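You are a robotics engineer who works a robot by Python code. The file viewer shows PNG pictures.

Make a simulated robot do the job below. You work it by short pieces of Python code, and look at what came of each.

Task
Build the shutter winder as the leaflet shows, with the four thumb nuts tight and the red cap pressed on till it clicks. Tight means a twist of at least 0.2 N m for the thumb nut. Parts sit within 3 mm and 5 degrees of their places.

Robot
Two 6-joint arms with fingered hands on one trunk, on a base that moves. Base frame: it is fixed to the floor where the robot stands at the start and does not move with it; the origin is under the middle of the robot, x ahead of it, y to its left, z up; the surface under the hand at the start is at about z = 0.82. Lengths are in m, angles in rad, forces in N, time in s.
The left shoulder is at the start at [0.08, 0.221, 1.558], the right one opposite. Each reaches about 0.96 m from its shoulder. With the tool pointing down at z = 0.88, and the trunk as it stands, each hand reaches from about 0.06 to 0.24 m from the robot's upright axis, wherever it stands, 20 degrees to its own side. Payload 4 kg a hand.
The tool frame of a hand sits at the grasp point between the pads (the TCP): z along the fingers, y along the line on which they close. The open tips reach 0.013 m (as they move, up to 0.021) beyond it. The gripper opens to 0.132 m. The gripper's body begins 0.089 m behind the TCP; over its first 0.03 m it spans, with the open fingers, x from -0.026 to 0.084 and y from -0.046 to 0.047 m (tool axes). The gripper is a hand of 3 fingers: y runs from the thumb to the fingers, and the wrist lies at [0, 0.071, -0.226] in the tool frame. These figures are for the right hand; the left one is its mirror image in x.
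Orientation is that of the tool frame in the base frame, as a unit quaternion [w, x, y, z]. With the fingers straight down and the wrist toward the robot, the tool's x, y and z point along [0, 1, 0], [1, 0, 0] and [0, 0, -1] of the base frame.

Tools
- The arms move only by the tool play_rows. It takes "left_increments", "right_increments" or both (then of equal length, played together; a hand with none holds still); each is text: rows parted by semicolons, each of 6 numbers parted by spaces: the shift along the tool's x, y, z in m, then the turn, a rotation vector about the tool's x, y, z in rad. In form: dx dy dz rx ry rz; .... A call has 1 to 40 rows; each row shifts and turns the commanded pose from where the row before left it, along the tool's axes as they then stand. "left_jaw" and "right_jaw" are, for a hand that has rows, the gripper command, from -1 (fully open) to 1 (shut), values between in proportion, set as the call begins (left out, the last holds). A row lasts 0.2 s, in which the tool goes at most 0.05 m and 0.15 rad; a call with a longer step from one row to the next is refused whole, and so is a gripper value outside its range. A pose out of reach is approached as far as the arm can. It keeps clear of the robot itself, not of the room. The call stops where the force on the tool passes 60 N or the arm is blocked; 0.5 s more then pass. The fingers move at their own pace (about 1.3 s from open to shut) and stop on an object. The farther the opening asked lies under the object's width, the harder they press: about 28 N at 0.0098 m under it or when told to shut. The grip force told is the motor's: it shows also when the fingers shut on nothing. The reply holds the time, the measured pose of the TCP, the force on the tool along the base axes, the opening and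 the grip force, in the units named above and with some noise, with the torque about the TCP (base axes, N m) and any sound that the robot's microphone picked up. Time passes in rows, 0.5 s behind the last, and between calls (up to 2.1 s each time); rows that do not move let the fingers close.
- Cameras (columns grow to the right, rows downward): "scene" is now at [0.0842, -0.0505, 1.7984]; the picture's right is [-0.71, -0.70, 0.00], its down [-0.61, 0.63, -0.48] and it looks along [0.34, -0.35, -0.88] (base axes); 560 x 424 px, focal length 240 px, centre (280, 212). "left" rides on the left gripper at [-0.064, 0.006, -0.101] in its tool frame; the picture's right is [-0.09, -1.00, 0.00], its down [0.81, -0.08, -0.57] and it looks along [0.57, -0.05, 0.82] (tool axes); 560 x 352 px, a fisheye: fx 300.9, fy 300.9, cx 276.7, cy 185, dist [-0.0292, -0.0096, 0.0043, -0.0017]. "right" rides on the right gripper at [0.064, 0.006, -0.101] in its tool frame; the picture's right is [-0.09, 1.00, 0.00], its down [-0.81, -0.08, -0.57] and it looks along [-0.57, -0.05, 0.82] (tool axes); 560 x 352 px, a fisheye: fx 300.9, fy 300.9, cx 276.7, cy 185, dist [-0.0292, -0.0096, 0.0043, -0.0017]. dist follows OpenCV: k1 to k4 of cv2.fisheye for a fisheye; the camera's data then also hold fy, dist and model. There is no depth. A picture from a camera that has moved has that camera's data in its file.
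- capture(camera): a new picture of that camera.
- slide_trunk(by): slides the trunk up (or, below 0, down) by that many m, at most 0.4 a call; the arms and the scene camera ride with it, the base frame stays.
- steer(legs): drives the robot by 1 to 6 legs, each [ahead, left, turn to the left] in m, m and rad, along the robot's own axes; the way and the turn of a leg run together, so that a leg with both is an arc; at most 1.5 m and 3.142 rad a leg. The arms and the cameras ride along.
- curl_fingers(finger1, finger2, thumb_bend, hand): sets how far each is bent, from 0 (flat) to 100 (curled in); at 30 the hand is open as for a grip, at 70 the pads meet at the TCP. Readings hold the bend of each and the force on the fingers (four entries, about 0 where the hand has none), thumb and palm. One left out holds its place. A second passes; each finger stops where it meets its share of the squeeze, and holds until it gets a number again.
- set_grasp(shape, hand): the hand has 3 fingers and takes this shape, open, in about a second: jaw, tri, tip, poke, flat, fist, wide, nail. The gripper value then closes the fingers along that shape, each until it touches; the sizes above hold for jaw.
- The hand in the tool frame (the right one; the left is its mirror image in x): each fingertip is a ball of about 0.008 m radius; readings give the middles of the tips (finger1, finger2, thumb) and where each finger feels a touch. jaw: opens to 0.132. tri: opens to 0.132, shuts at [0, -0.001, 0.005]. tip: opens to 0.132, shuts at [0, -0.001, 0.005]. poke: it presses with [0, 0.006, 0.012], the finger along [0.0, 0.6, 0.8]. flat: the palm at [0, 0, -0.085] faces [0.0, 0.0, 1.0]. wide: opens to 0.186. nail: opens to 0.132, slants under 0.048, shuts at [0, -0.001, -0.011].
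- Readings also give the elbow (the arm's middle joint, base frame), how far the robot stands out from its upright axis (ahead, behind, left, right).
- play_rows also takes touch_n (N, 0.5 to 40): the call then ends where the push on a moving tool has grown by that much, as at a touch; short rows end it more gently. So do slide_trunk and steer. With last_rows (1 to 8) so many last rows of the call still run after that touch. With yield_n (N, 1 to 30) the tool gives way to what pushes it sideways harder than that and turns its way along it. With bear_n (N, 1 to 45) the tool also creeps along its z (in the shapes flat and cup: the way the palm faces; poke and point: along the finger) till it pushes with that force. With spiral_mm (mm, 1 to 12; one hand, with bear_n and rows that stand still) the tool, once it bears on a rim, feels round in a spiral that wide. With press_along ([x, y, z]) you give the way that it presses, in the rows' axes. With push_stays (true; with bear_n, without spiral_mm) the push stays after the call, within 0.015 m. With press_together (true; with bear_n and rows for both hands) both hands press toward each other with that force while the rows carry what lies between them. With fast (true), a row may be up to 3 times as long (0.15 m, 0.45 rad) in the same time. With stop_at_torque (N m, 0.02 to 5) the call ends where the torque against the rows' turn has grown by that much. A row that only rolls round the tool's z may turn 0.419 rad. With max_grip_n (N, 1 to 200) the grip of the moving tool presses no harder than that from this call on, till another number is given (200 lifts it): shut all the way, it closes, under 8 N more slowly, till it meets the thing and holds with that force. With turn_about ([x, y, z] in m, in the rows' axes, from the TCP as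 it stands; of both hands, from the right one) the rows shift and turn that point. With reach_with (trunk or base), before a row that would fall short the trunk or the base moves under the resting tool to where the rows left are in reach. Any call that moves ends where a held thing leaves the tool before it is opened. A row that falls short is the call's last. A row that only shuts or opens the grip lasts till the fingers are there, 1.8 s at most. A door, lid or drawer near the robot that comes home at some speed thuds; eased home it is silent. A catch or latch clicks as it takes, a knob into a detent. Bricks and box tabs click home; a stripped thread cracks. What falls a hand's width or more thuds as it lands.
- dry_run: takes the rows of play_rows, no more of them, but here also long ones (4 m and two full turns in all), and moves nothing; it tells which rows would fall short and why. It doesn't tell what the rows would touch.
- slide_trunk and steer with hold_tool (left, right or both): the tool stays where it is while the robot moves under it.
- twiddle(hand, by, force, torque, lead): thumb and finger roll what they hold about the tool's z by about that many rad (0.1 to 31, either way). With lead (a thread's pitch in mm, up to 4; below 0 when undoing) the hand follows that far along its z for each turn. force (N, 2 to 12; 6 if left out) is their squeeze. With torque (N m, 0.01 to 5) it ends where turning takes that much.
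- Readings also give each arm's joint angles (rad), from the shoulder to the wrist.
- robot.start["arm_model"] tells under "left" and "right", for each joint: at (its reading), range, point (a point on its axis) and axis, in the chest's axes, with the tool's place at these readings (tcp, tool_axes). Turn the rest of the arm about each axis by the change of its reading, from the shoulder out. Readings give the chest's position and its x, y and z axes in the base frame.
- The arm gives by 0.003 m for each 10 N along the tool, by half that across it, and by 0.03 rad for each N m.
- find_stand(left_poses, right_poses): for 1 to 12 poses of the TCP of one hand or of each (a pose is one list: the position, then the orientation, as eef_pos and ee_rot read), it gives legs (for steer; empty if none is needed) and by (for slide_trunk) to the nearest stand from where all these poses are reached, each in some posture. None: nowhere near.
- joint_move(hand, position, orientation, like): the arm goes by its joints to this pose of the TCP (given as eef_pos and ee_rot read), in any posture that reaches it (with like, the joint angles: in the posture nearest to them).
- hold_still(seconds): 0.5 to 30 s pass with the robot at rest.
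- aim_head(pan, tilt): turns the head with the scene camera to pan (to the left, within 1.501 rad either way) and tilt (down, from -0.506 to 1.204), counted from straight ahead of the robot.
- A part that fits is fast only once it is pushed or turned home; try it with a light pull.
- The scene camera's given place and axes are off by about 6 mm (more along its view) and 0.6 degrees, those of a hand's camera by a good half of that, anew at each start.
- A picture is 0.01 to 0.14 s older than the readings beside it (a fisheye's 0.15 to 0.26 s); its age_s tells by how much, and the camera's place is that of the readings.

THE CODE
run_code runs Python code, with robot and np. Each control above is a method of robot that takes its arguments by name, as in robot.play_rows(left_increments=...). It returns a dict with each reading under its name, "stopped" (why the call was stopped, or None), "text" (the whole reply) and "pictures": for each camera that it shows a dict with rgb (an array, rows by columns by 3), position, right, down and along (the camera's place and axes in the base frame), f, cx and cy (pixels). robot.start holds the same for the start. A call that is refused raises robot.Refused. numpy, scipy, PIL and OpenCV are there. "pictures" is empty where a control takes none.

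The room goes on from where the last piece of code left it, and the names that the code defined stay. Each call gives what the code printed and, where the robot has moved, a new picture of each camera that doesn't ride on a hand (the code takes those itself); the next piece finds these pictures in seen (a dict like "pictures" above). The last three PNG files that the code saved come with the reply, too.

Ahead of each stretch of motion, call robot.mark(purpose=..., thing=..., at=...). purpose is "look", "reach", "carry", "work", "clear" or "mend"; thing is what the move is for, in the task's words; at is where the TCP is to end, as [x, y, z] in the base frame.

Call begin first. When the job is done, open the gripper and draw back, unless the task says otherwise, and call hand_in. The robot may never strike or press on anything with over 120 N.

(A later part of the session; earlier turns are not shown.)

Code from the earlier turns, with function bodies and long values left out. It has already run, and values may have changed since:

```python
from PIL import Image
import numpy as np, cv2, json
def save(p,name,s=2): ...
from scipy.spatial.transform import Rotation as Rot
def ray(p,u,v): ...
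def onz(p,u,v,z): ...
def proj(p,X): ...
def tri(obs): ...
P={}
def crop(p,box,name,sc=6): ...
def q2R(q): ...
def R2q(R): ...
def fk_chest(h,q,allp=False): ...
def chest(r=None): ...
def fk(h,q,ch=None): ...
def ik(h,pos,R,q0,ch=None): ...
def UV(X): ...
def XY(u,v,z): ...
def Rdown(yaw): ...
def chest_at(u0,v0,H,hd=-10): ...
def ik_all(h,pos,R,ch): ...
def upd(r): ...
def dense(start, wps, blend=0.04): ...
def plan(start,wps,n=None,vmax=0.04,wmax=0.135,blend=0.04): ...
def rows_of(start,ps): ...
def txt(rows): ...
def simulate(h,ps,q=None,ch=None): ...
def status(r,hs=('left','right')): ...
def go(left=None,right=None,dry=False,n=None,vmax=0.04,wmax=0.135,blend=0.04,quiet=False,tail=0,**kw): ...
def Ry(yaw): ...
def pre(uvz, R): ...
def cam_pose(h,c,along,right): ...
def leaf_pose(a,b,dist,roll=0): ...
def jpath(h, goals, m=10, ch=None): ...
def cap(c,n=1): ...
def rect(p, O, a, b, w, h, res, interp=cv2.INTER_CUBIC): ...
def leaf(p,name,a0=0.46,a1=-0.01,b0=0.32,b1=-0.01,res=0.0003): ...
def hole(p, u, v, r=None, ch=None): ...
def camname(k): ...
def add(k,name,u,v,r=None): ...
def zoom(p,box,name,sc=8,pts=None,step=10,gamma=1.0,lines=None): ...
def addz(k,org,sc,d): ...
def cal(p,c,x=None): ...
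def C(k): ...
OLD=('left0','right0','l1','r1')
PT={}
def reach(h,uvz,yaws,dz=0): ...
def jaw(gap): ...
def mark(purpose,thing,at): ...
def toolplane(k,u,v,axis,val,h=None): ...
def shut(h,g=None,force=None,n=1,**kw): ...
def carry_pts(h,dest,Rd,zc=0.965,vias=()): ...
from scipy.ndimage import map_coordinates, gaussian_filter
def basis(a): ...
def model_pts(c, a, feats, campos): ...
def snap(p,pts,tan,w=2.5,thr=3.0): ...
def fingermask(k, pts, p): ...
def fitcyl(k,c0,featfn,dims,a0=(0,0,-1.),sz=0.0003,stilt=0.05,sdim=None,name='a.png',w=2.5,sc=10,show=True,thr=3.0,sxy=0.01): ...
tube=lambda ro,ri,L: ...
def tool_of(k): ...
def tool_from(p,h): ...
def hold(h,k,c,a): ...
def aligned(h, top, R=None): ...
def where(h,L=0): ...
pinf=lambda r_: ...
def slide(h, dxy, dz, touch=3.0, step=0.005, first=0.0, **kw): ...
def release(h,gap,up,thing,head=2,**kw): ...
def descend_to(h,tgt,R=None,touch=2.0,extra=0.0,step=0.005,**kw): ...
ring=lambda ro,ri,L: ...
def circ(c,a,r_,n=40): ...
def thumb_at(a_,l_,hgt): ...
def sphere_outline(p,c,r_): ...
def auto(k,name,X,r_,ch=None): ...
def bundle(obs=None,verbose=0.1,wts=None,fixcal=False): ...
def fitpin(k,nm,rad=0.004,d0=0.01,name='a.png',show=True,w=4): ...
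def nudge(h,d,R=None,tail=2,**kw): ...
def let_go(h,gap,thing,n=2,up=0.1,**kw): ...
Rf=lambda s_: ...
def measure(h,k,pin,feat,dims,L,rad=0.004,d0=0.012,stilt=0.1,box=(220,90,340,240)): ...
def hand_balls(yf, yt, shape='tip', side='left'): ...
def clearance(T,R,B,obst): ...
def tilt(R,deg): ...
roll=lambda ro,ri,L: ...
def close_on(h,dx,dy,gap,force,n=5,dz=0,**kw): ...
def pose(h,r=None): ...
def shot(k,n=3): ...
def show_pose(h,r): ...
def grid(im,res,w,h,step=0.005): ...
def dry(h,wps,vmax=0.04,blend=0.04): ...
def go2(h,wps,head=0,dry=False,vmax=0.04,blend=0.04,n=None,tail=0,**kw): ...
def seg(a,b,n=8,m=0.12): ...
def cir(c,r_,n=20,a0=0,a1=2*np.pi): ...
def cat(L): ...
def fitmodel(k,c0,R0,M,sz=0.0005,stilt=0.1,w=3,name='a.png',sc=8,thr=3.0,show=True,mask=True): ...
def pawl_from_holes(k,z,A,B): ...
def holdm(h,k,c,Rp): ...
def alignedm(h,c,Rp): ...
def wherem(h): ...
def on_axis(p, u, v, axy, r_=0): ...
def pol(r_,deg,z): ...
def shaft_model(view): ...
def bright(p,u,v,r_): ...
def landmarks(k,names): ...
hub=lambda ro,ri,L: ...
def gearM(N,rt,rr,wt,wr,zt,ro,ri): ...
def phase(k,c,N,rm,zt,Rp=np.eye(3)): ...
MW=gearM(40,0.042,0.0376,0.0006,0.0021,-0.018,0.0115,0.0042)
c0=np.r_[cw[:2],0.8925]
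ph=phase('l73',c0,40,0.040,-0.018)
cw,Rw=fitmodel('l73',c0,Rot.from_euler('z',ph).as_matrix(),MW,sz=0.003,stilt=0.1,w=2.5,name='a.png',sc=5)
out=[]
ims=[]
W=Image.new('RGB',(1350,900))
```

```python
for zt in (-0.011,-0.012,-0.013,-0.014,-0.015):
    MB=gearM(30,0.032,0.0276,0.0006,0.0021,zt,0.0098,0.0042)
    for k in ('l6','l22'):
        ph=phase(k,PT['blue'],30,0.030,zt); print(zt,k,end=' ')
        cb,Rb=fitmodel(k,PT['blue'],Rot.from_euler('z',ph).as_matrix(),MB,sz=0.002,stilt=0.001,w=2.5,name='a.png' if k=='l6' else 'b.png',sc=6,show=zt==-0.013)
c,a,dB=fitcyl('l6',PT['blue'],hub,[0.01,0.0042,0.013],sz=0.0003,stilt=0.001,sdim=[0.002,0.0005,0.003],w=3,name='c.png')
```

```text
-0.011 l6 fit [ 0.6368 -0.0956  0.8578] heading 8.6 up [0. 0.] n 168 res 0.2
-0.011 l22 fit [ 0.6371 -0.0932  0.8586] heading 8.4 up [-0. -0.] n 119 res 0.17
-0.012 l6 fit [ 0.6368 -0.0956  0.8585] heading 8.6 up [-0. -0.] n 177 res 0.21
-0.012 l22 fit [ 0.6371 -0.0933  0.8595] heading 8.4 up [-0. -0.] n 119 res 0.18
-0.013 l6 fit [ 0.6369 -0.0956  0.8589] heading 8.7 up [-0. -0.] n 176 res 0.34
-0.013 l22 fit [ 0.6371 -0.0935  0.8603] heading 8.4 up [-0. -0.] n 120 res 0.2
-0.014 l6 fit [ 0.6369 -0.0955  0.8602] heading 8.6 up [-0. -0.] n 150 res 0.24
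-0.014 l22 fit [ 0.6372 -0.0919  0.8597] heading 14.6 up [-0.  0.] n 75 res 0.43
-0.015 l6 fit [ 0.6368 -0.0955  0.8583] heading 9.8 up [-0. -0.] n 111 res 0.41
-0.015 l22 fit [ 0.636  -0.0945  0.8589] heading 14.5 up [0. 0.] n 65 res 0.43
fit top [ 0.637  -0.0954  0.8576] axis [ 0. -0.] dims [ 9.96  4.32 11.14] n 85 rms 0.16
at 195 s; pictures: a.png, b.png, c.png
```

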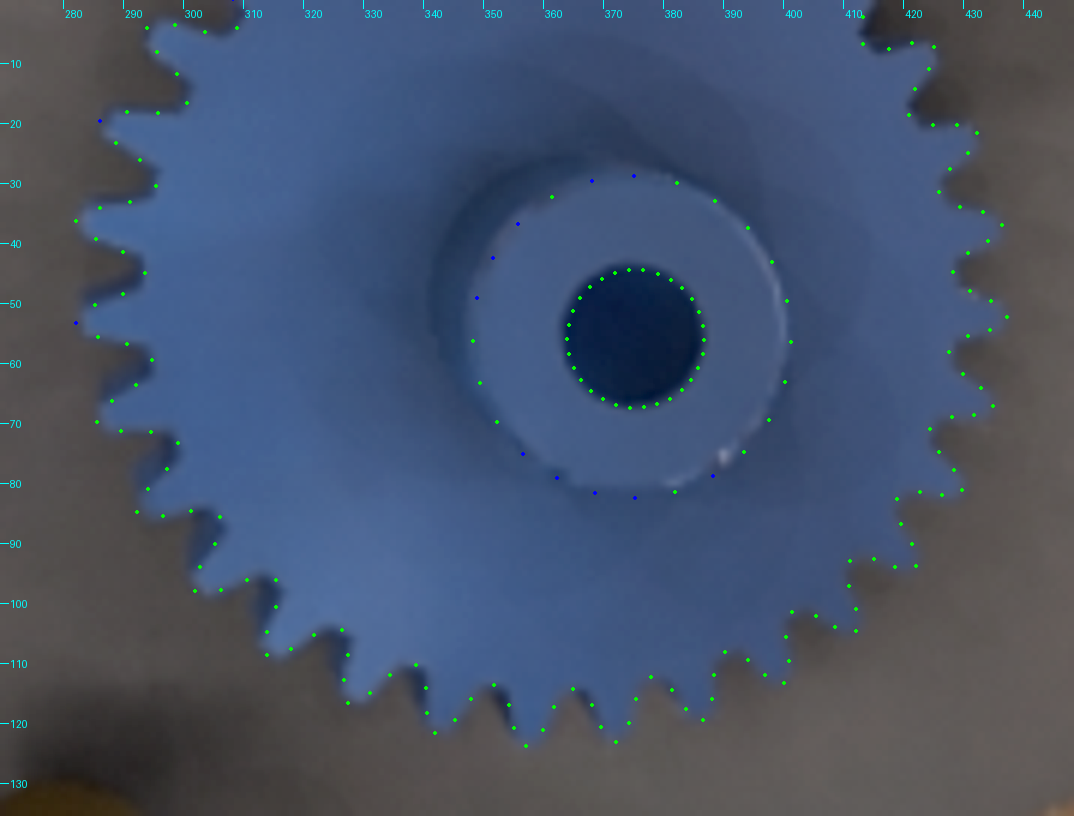

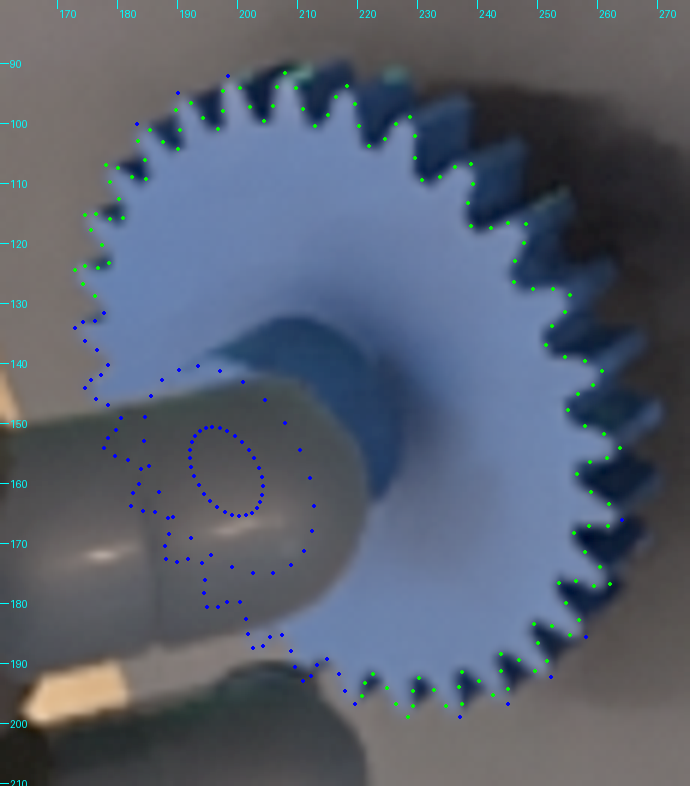

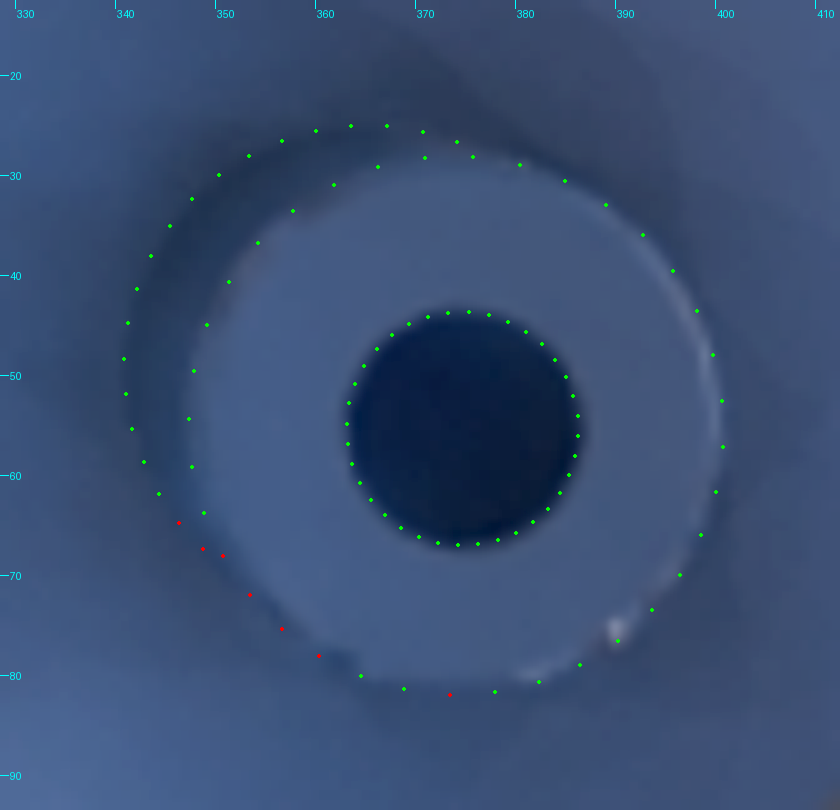

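```python
MB=gearM(30,0.032,0.0276,0.0006,0.0021,-0.0115,0.0099,0.0043)
T,R=pose('left')
Rb_=Ry(-132); Tb=XY(0.637,-0.0947,0.8482)-Rb_@np.array([0,0.0005,0])
wps=[(T+[0,0,0.065],R),(XY(0.70,-0.32,0.96),Ry(-152)),(np.r_[Tb[:2],0.925],Rb_),(Tb,Rb_)]
dry('left',wps,blend=0.035)
mark('reach','blue gear',Tb)
r=go2('left',wps,blend=0.035,tail=3,left_jaw=jaw(0.084))
print(r['left_fingertips'])
shot('l74'); zoom(P['l74'],(0,0,560,352),'b.png',2)
c0=XY(0.637,-0.0947,0.8582); ph=phase('l74',c0,30,0.030,-0.0115)
cb,Rb=fitmodel('l74',c0,Rot.from_euler('z',ph).as_matrix(),MB,sz=0.002,stilt=0.01,w=4,name='a.png',sc=6)
T,R=pose('left'); print(np.round(R.T@(cb-T)*1000,1))
```

```text
16 maxerr 0.0000 minmargin 0.20(end 0.38) elbow zmin 0.931 qend [ 0.22  0.05  0.    2.06 -0.4  -1.51 -2.62] 
   every row is in reach
t 198.9 stopped None
left uvz [ 0.638  -0.0954  0.8482] yaw -132.1 tilt [0.004 0.001] F [-0.4, 0.7, 0.1] T [0.03, 0.0, -0.01] gap 0.0826 gf 0.1
  err mm [ 0.6 -1.   0. ] maxerr 0.0000 minmargin 0.20(end 0.38) elbow zmin 0.931 qend [ 0.22  0.05  0.    2.06 -0.4  -1.51 -2.62]
[[-0.0128, 0.0501, 0.0053], [0.012, 0.0485, 0.0047], [-0.0004, -0.0511, 0.0044]]
fit [ 0.6364 -0.0946  0.8596] heading 6.9 up [-0.     0.003] n 81 res 0.38
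[ -1.7   0.5 -11.4]
at 199 s; pictures: scene, b.png, a.png
```

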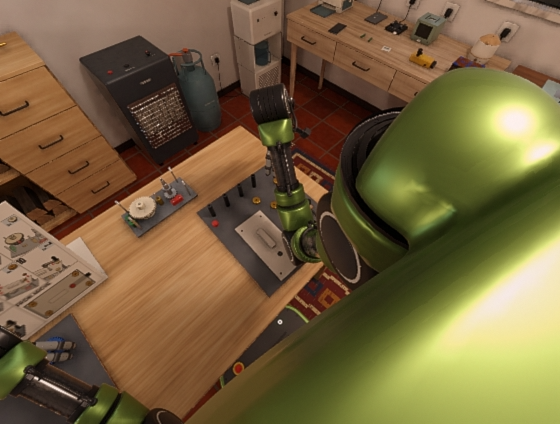

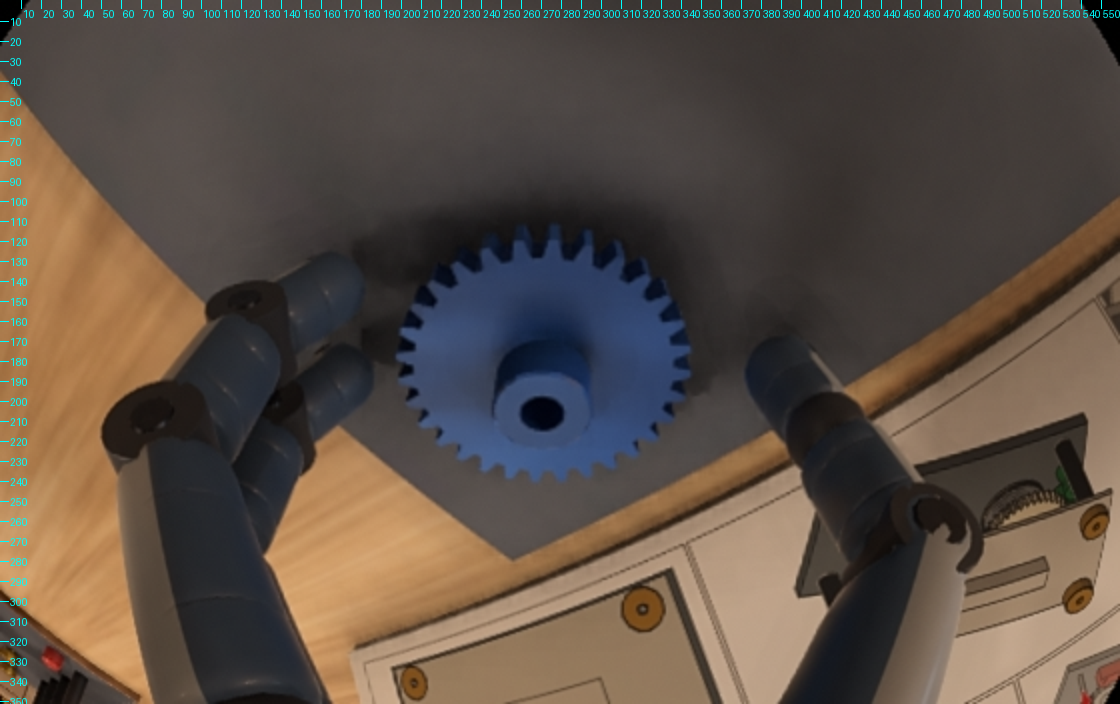

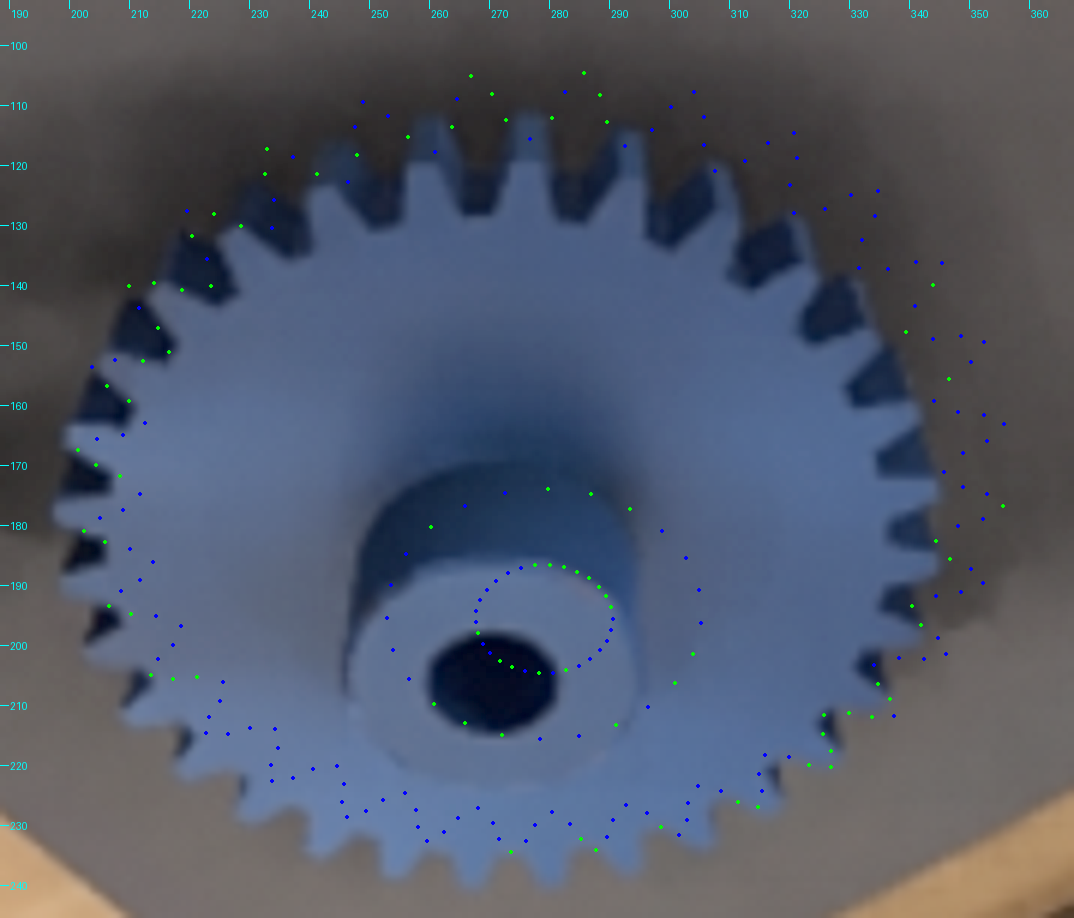

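```python
u_,v_=hole(P['l74'],270.5,206.5,11); c0=onz(C('l74'),u_,v_,0.858); ph=phase('l74',c0,30,0.030,-0.0115)
cb,Rb=fitmodel('l74',c0,Rot.from_euler('z',ph).as_matrix(),MB,sz=0.004,stilt=0.03,w=2.5,name='a.png',sc=6)
T,R=pose('left'); print(np.round(R.T@(cb-T)*1000,1))
```

```text
fit [ 0.6386 -0.1004  0.8591] heading 6.8 up [-0.001 -0.002] n 203 res 0.18
[  3.9   3.3 -10.9]
at 199 s; pictures: a.png
```

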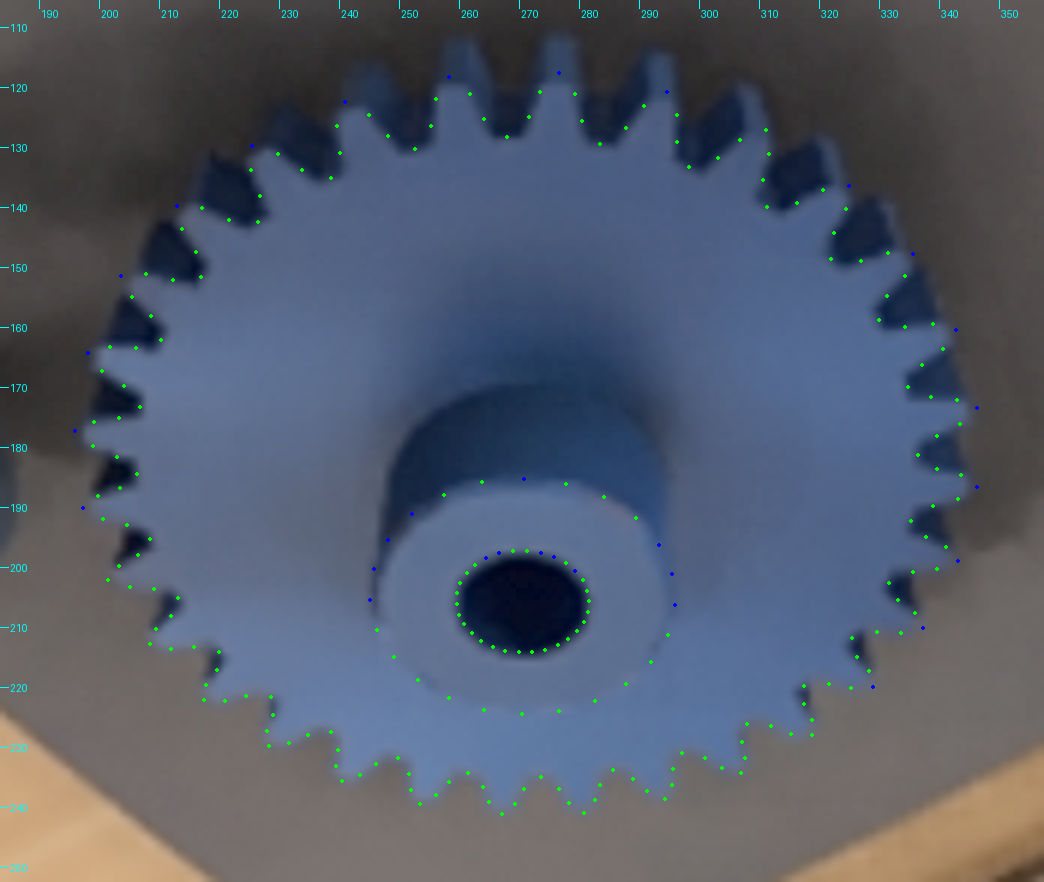

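```python
r=upd(robot.play_rows(left_increments=txt([np.array([0.0042,0.0030,0,0,0,0])]),left_jaw=jaw(0.076)))
r=close_on('left',0,0,0.051,14,n=4)
shot('l75')
u_,v_=hole(P['l75'],272,196,13); c0=onz(C('l75'),u_,v_,0.858); ph=phase('l75',c0,30,0.030,-0.0115)
cb,Rb=fitmodel('l75',c0,Rot.from_euler('z',ph).as_matrix(),MB,sz=0.004,stilt=0.1,w=2.5,name='a.png',sc=6)
T,R=pose('left'); print(np.round(R.T@(cb-T)*1000,1))
```

```text
t 201.7 stopped None
left uvz [ 0.6375 -0.1018  0.8475] yaw -132.1 tilt [0.004 0.001] F [-1.2, 0.4, 0.6] T [-0.01, 0.03, -0.01] gap 0.0521 gf 3.1
[[-0.012, 0.0339, 0.0051], [0.0121, 0.0356, 0.0057], [-0.0003, -0.0352, 0.0045]] [[-0.0094, 0.0279, 0.0051], [0.0109, 0.0297, 0.0062], [0.0003, -0.0279, 0.0038]] [1.6, 2.2, 0.0, 0.0, 3.3, 0.0]
fit [ 0.6368 -0.103   0.8591] heading 7.0 up [-0.001 -0.003] n 187 res 0.21
[  0.4   1.3 -11.6]
at 202 s; pictures: scene, a.png
```

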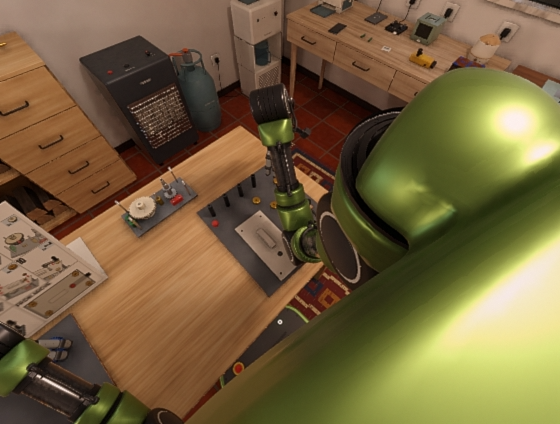

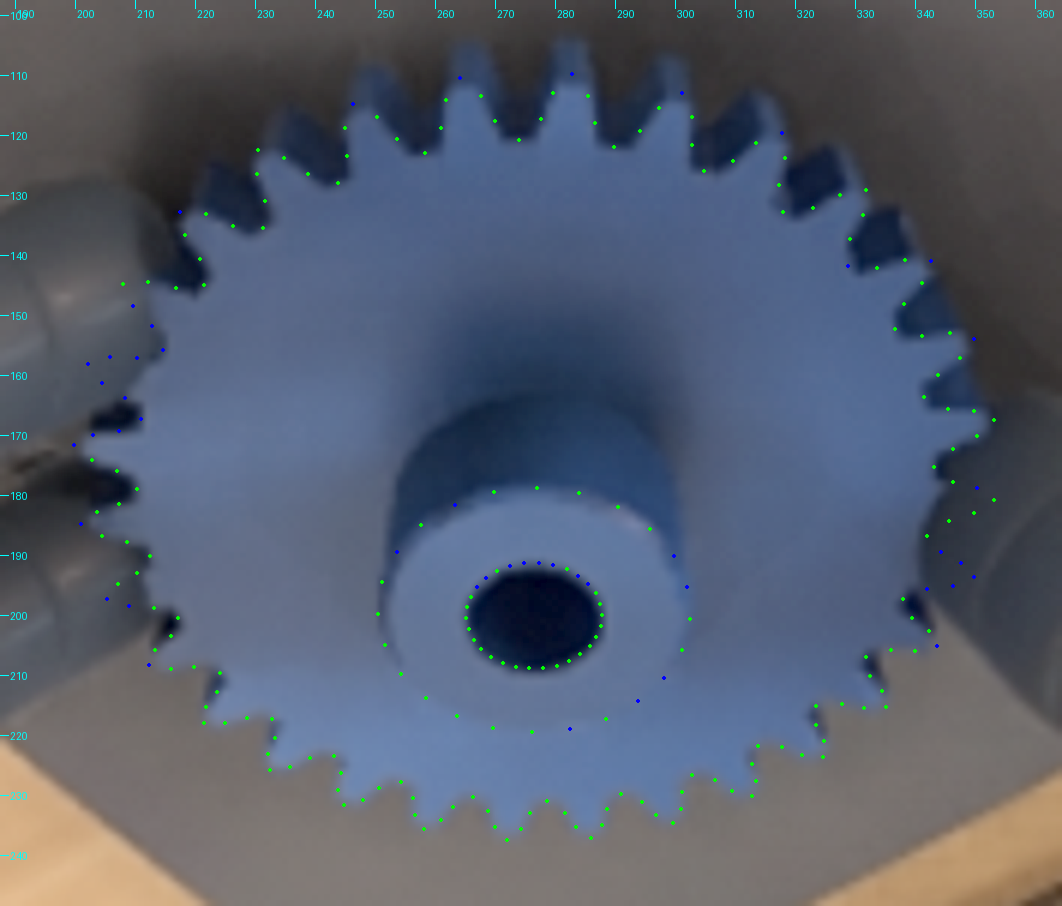

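```python
MB=gearM(30,0.0318,0.0276,0.0006,0.0021,-0.0113,0.0098,0.0042)
cb,Rb=fitmodel('l75',c0,Rot.from_euler('z',ph).as_matrix(),MB,sz=0.0005,stilt=0.1,w=2.5,show=False)
hold('left','l75',cb,-Rb[:,2]); HB=0.0315
T,R=pose('left')
Tt,Rt=aligned('left',PT['pM_t']+[0,0,HB+0.009],Ry(-170))
wps=[(T+[0,0,0.06],R),(XY(0.68,-0.30,0.955),Ry(-152)),(XY(0.79,-0.48,0.958),Ry(-168)),(np.r_[Tt[:2],0.952],Rt),(Tt,Rt)]
dry('left',wps,vmax=0.035,blend=0.025)
mark('carry','blue gear',Tt)
r=go2('left',wps,head=1,vmax=0.035,blend=0.025,tail=3,left_jaw=jaw(0.044),max_grip_n=11)
print(r['left_fingertips'],r['left_finger forces'])
shot('l76'); zoom(P['l76'],(0,0,560,352),'b.png',2)
```

```text
fit [ 0.6371 -0.1031  0.8584] heading 7.0 up [-0.003  0.001] n 190 res 0.29
in hand (array([ 0.0007,  0.0012, -0.0109]), array([0.0001, 0.0003, 1.    ]))
18 maxerr 0.0000 minmargin 0.20(end 0.54) elbow zmin 0.932 qend [-0.54  0.77  0.    1.14 -0.46 -1.38 -2.46] 
   every row is in reach
t 206.3 stopped None
left uvz [ 0.8325 -0.5335  0.9227] yaw -169.5 tilt [0.003 0.001] F [0.8, 1.3, -0.5] T [-0.02, -0.01, -0.03] gap 0.051 gf 11.2
  err mm [3.3 1.7 0.2] maxerr 0.0000 minmargin 0.20(end 0.54) elbow zmin 0.932 qend [-0.54  0.77  0.    1.14 -0.46 -1.38 -2.46]
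[[-0.0118, 0.0328, 0.0047], [0.0121, 0.0356, 0.0057], [0.0003, -0.0332, 0.0039]] [4.9, 5.7, 0.0, 0.0, 10.6, 0.0]
at 206 s; pictures: scene, b.png
```

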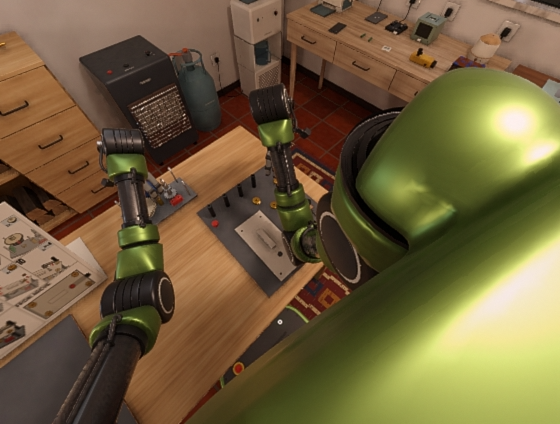

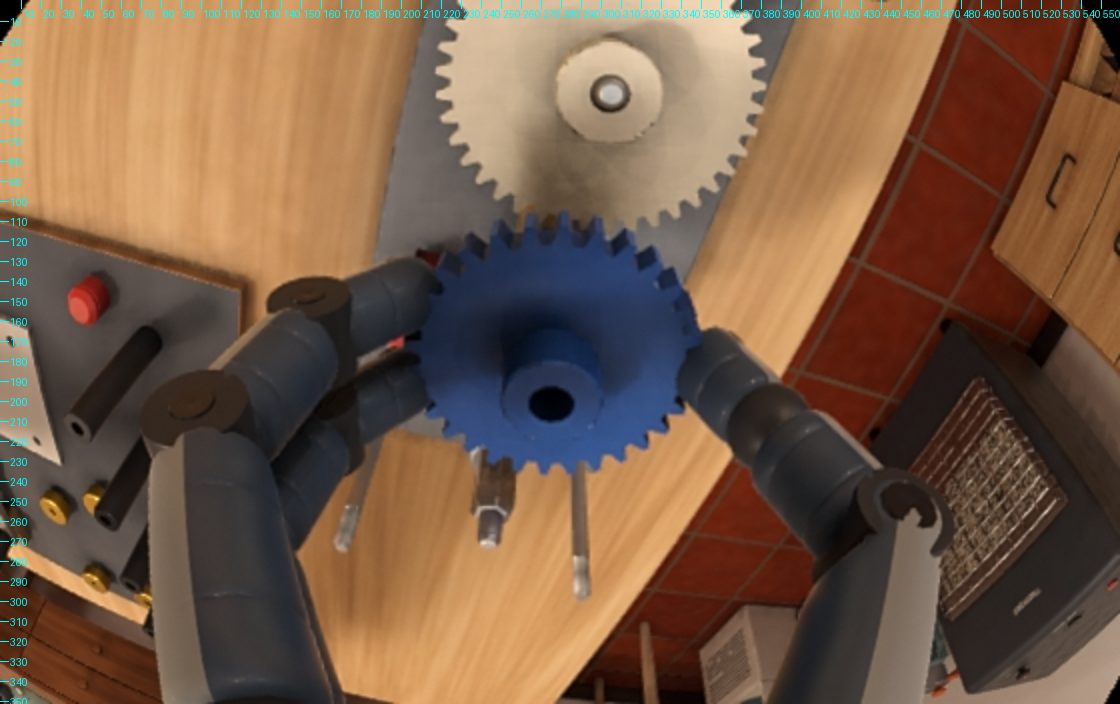

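```python
d=landmarks('l76',[('pL_t',7)])
landmarks('l76',[('sNR_t',4),('sFR_t',4)])
c0,a0=where('left'); ph=phase('l76',c0,30,0.030,-0.0113)
cb,Rb=fitmodel('l76',c0,Rot.from_euler('z',ph).as_matrix(),MB,sz=0.001,stilt=0.1,w=2.5,name='a.png',sc=6)
ph=phase('l76',PT['pL_t']+d,40,0.040,-0.018)
cw,Rw=fitmodel('l76',np.r_[(PT['pL_t']+d)[:2],0.891],Rot.from_euler('z',ph).as_matrix(),MW,sz=0.003,stilt=0.1,w=2.5,name='b.png',sc=5)
e=PT['pM_t']+d-(cb-HB*Rb[:,2]); print('pin-bottom',np.round(UV(e)*1000,1))
```

```text
pL_t [ 0.7 -0.1]
  sNR_t [-0.5 -2.2]  sFR_t [-1.9  1.8]
fit [ 0.8311 -0.5352  0.9339] heading 10.3 up [ 0.015 -0.055] n 99 res 0.24
fit [ 0.8293 -0.4821  0.8926] heading 9.8 up [-0.001  0.005] n 197 res 0.19
pin-bottom [-1.8 -2.7 -9.6]
at 206 s; pictures: a.png, b.png
```

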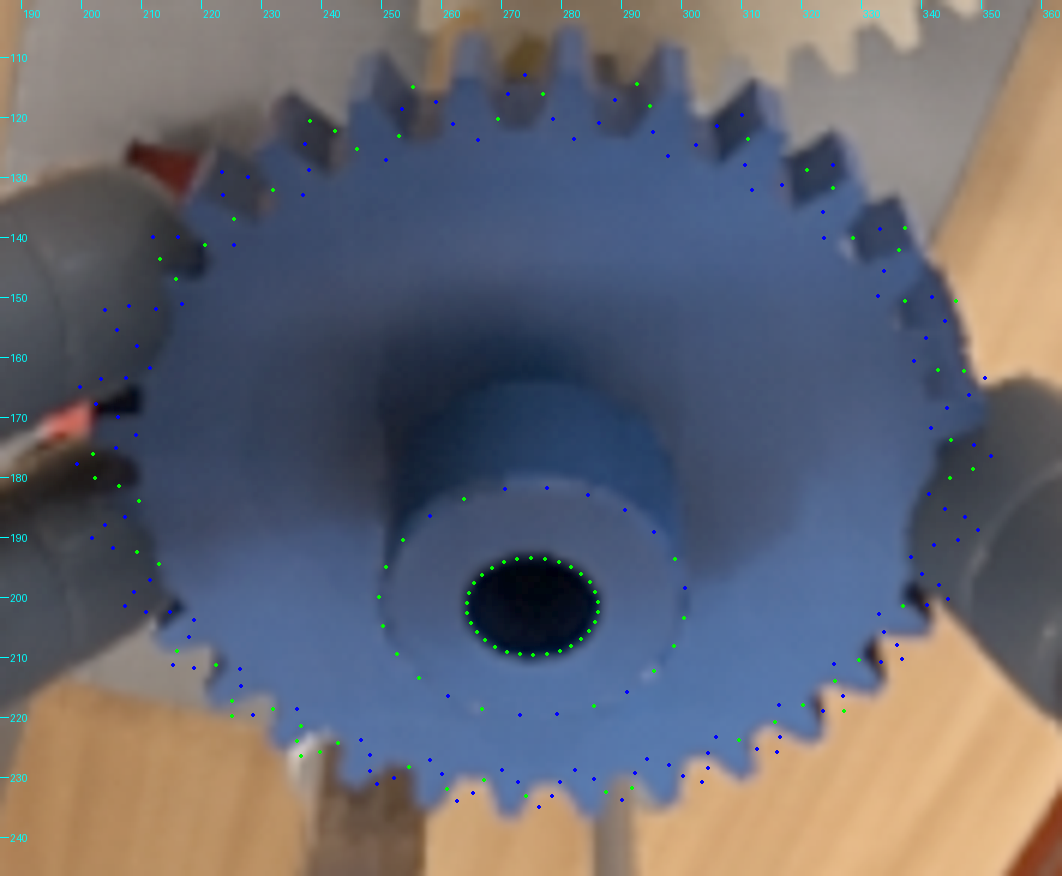

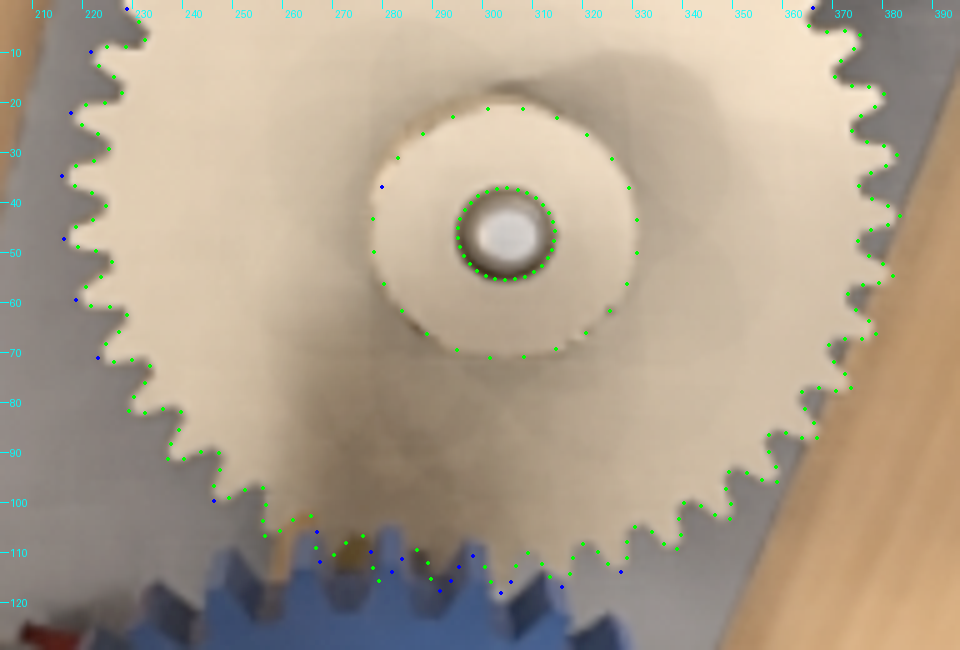

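```python
c0,a0=where('left'); ph=phase('l76',c0,30,0.030,-0.0113)+np.radians(6)
cb,Rb=fitmodel('l76',c0,Rot.from_euler('z',ph).as_matrix(),MB,sz=0.001,stilt=0.1,w=2.5,name='a.png',sc=6)
e=PT['pM_t']+d-(cb-HB*Rb[:,2]); print('pin-bottom',np.round(UV(e)*1000,1))
```

```text
fit [ 0.831  -0.5347  0.9341] heading 17.4 up [-0.005 -0.019] n 179 res 0.28
pin-bottom [-2.3 -2.1 -9.7]
at 206 s; pictures: a.png
```

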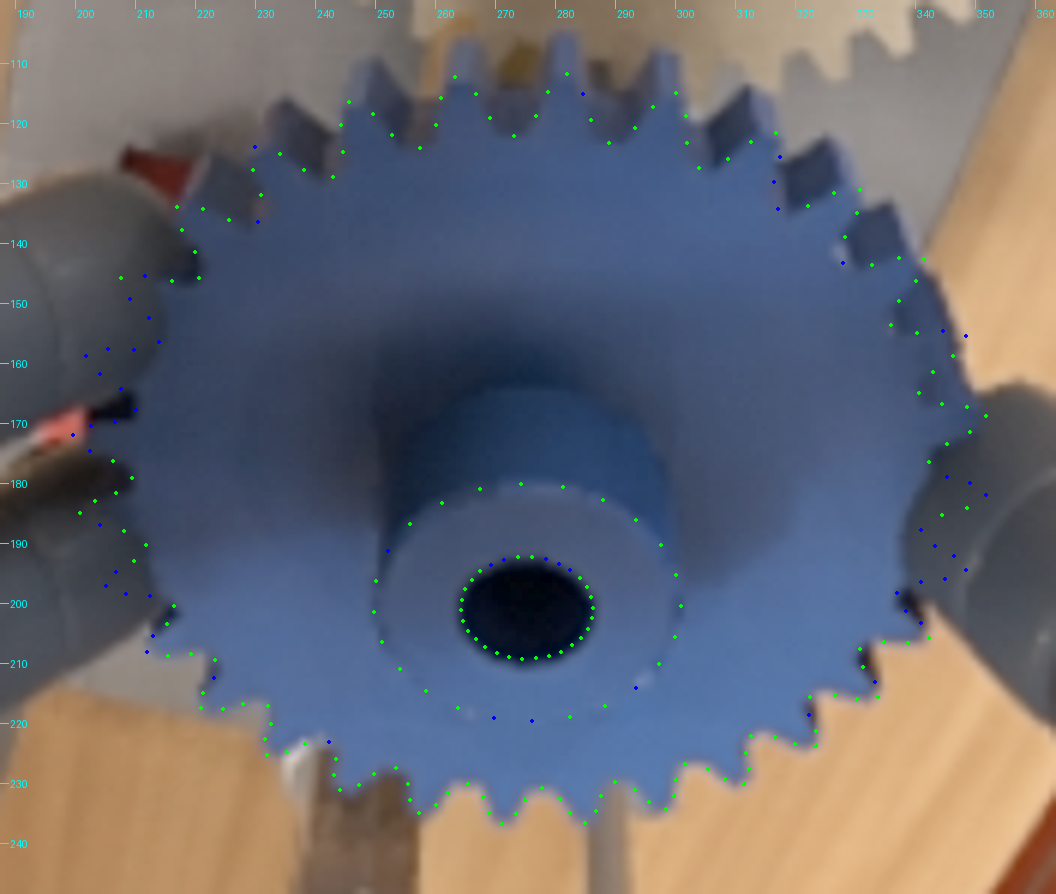

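```python
MP=gearM(14,0.0158,0.0116,0.0005,0.0018,0.0,0.008,0.0079); MP=(MP[0][54:],MP[1][54:])
for k in ('l73','l72'):
    c0=np.r_[PT['pR_t'][:2],0.886]; best=[]
    for off in (0,):
        p=C(k); sc=[]
        for a_ in np.radians(np.arange(0,360/14,1.)):
            t=a_+np.arange(14)*2*np.pi/14; g=lambda t_:map_coordinates(p['rgb'].astype(float).mean(2),proj(p,c0+0.0138*np.stack([np.cos(t_),np.sin(t_),0*t_],1))[:,::-1].T,order=1)
            sc.append((g(t)-g(t+np.pi/14)).mean())
        a_=np.radians(np.argmax(sc)); print(np.round(max(sc),1))
        cp,Rp=fitmodel(k,c0,Rot.from_euler('z',a_).as_matrix(),MP,sz=0.002,stilt=0.001,w=2,name='a.png' if k=='l73' else 'b.png',sc=12)
```

```text
11.8
fit [ 0.827  -0.5786  0.8862] heading 28.8 up [-0. -0.] n 42 res 0.23
24.1
fit [ 0.8265 -0.5776  0.8868] heading 20.6 up [-0.  0.] n 59 res 0.2
at 206 s; pictures: a.png, b.png
```

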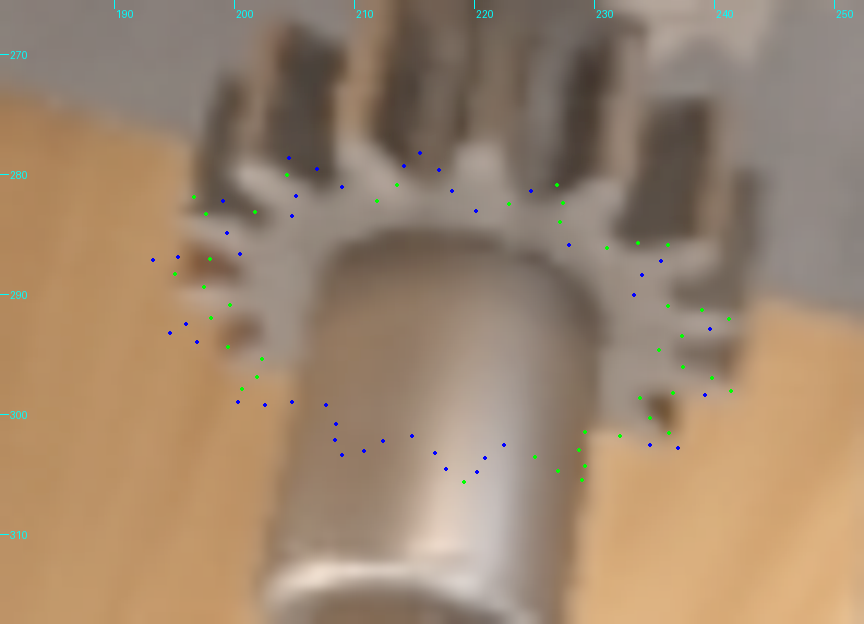

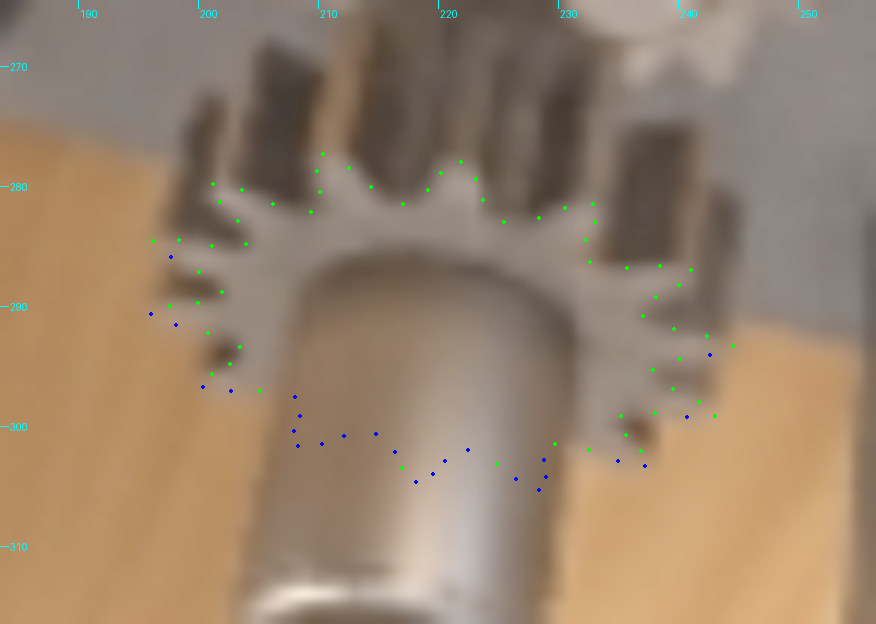

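```python
hold('left','l76',cb,-Rb[:,2])
d=XY(0.0005,-0.0001,0)-XY(0,0,0)
R1=Rot.from_euler('z',np.radians(1.4)).as_matrix()@pose('left')[1]
Tt,Rt=aligned('left',PT['pM_t']+d+[0,0,HB+0.004],R1)
mark('carry','blue gear',np.r_[Tt[:2],0.887])
r=nudge('left',Tt-pose('left')[0],Rt,tail=3)
shot('l77'); d=landmarks('l77',[('pL_t',7)])
c0,a0=where('left')
cb,Rb=fitmodel('l77',c0,Rot.from_euler('z',np.radians(18.8-10)).as_matrix(),MB,sz=0.001,stilt=0.1,w=2.5,name='a.png',sc=6)
e=PT['pM_t']+d-(cb-HB*Rb[:,2]); print('pin-bottom',np.round(UV(e)*1000,1))
```

```text
in hand (array([ 0.0009,  0.0017, -0.0114]), array([-0.0197, -0.0066,  0.9998]))
t 207.2 None asked [-2.4 -1.6 -5.7] moved [-3.3 -1.5 -5.3] F [-0.7, -0.5, -0.3]
  pL_t [ 0.5 -0.3]
fit [ 0.8278 -0.5361  0.9289] heading 18.4 up [ 0.002 -0.009] n 180 res 0.33
pin-bottom [ 0.9 -0.5 -4.5]
at 207 s; pictures: scene, a.png
```

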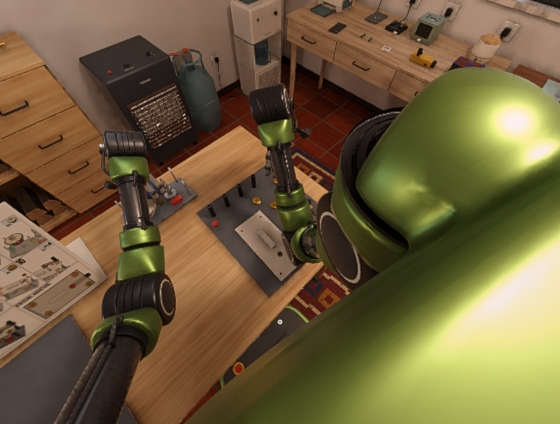

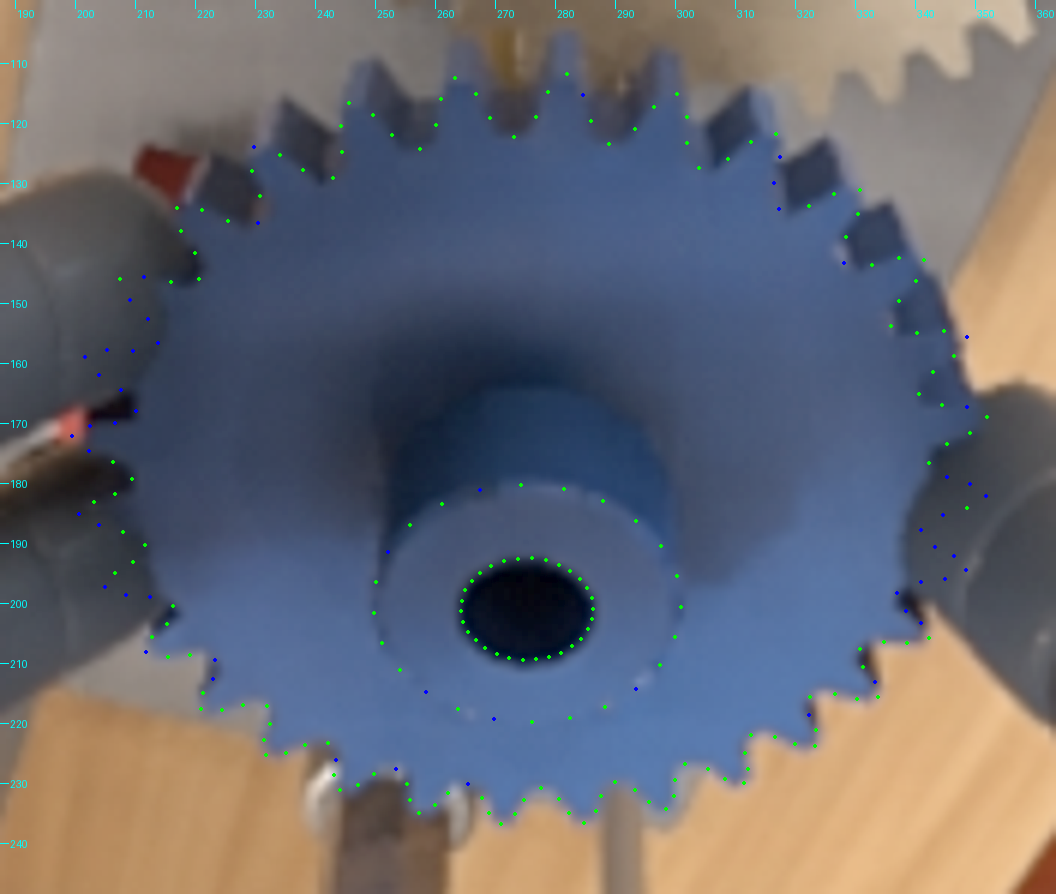

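```python
r=slide('left',e*0.7,0.032,touch=4.5,step=0.004,first=0.001)
print(r['left_finger forces'])
shot('l78'); zoom(P['l78'],(150,20,410,320),'b.png',3)
c0,a0=where('left')
cb,Rb=fitmodel('l78',c0,Rot.from_euler('z',np.radians(18.6-10)).as_matrix(),MB,sz=0.001,stilt=0.1,w=2.5,name='a.png',sc=6,show=False)
```

```text
t 209.7 stopped None
left uvz [ 0.8294 -0.5344  0.8841] yaw -168.5 tilt [ 0.001 -0.013] F [0.2, 0.8, -0.5] T [0.02, 0.0, 0.0] gap 0.051 gf 10.8
moved [  0.1913   0.643  -33.3   ]
[5.2, 5.7, 0.0, 0.0, 10.7, 0.0]
fit [ 0.828  -0.5353  0.8958] heading 18.5 up [-0.001 -0.006] n 166 res 0.34
at 210 s; pictures: scene, b.png
```

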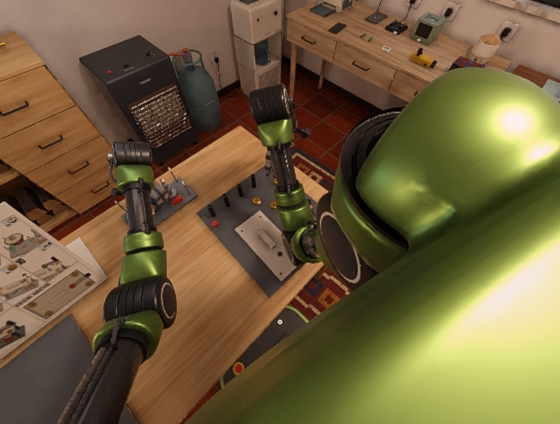

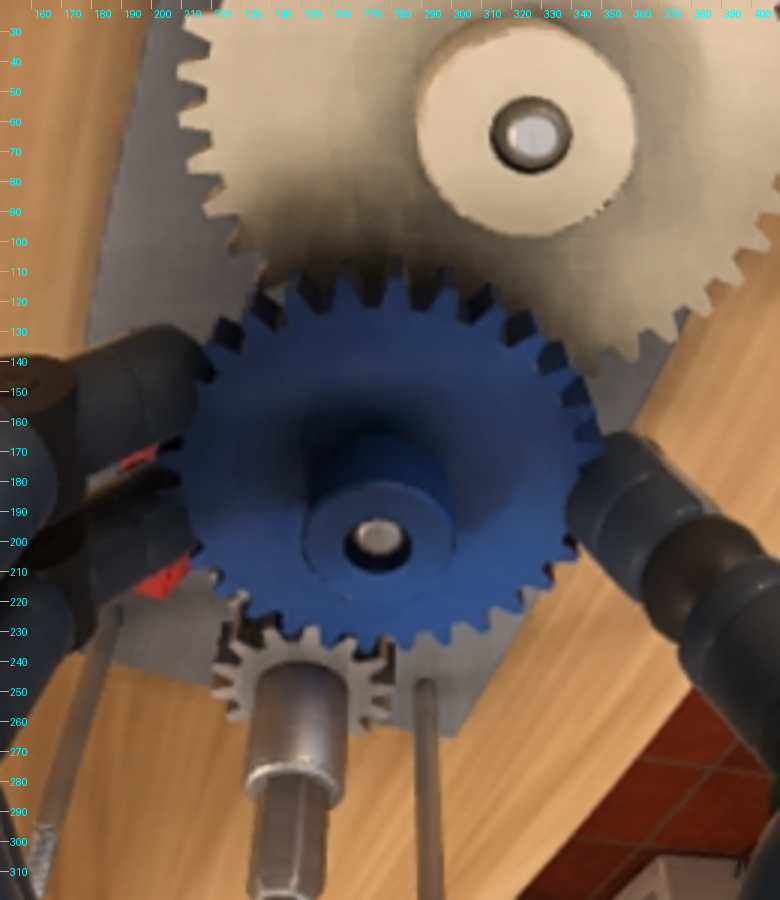

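```python
r=let_go('left',0.072,'blue gear',n=2)
shot('l79'); zoom(P['l79'],(150,20,410,320),'b.png',3)
c0=np.r_[cb[:2],0.894]; ph=phase('l79',c0,30,0.030,-0.0113)
cb,Rb=fitmodel('l79',c0,Rot.from_euler('z',np.radians(18.6-10)).as_matrix(),MB,sz=0.004,stilt=0.1,w=3,name='a.png',sc=6)
ph=phase('l79',PT['pL_t'],40,0.040,-0.018)
cw,Rw=fitmodel('l79',np.r_[(PT['pL_t'])[:2],0.892],Rot.from_euler('z',ph).as_matrix(),MW,sz=0.003,stilt=0.1,w=2.5,show=False)
```

```text
released 211.1 0.0708 [0.0, 0.0, 0.1, 0.0, 0.0, 0.1]
fit [ 0.8282 -0.5352  0.8955] heading 18.4 up [ 0.003 -0.007] n 204 res 0.24
fit [ 0.8287 -0.4818  0.8916] heading 9.9 up [-0.001  0.006] n 165 res 0.25
at 211 s; pictures: scene, b.png, a.png
```

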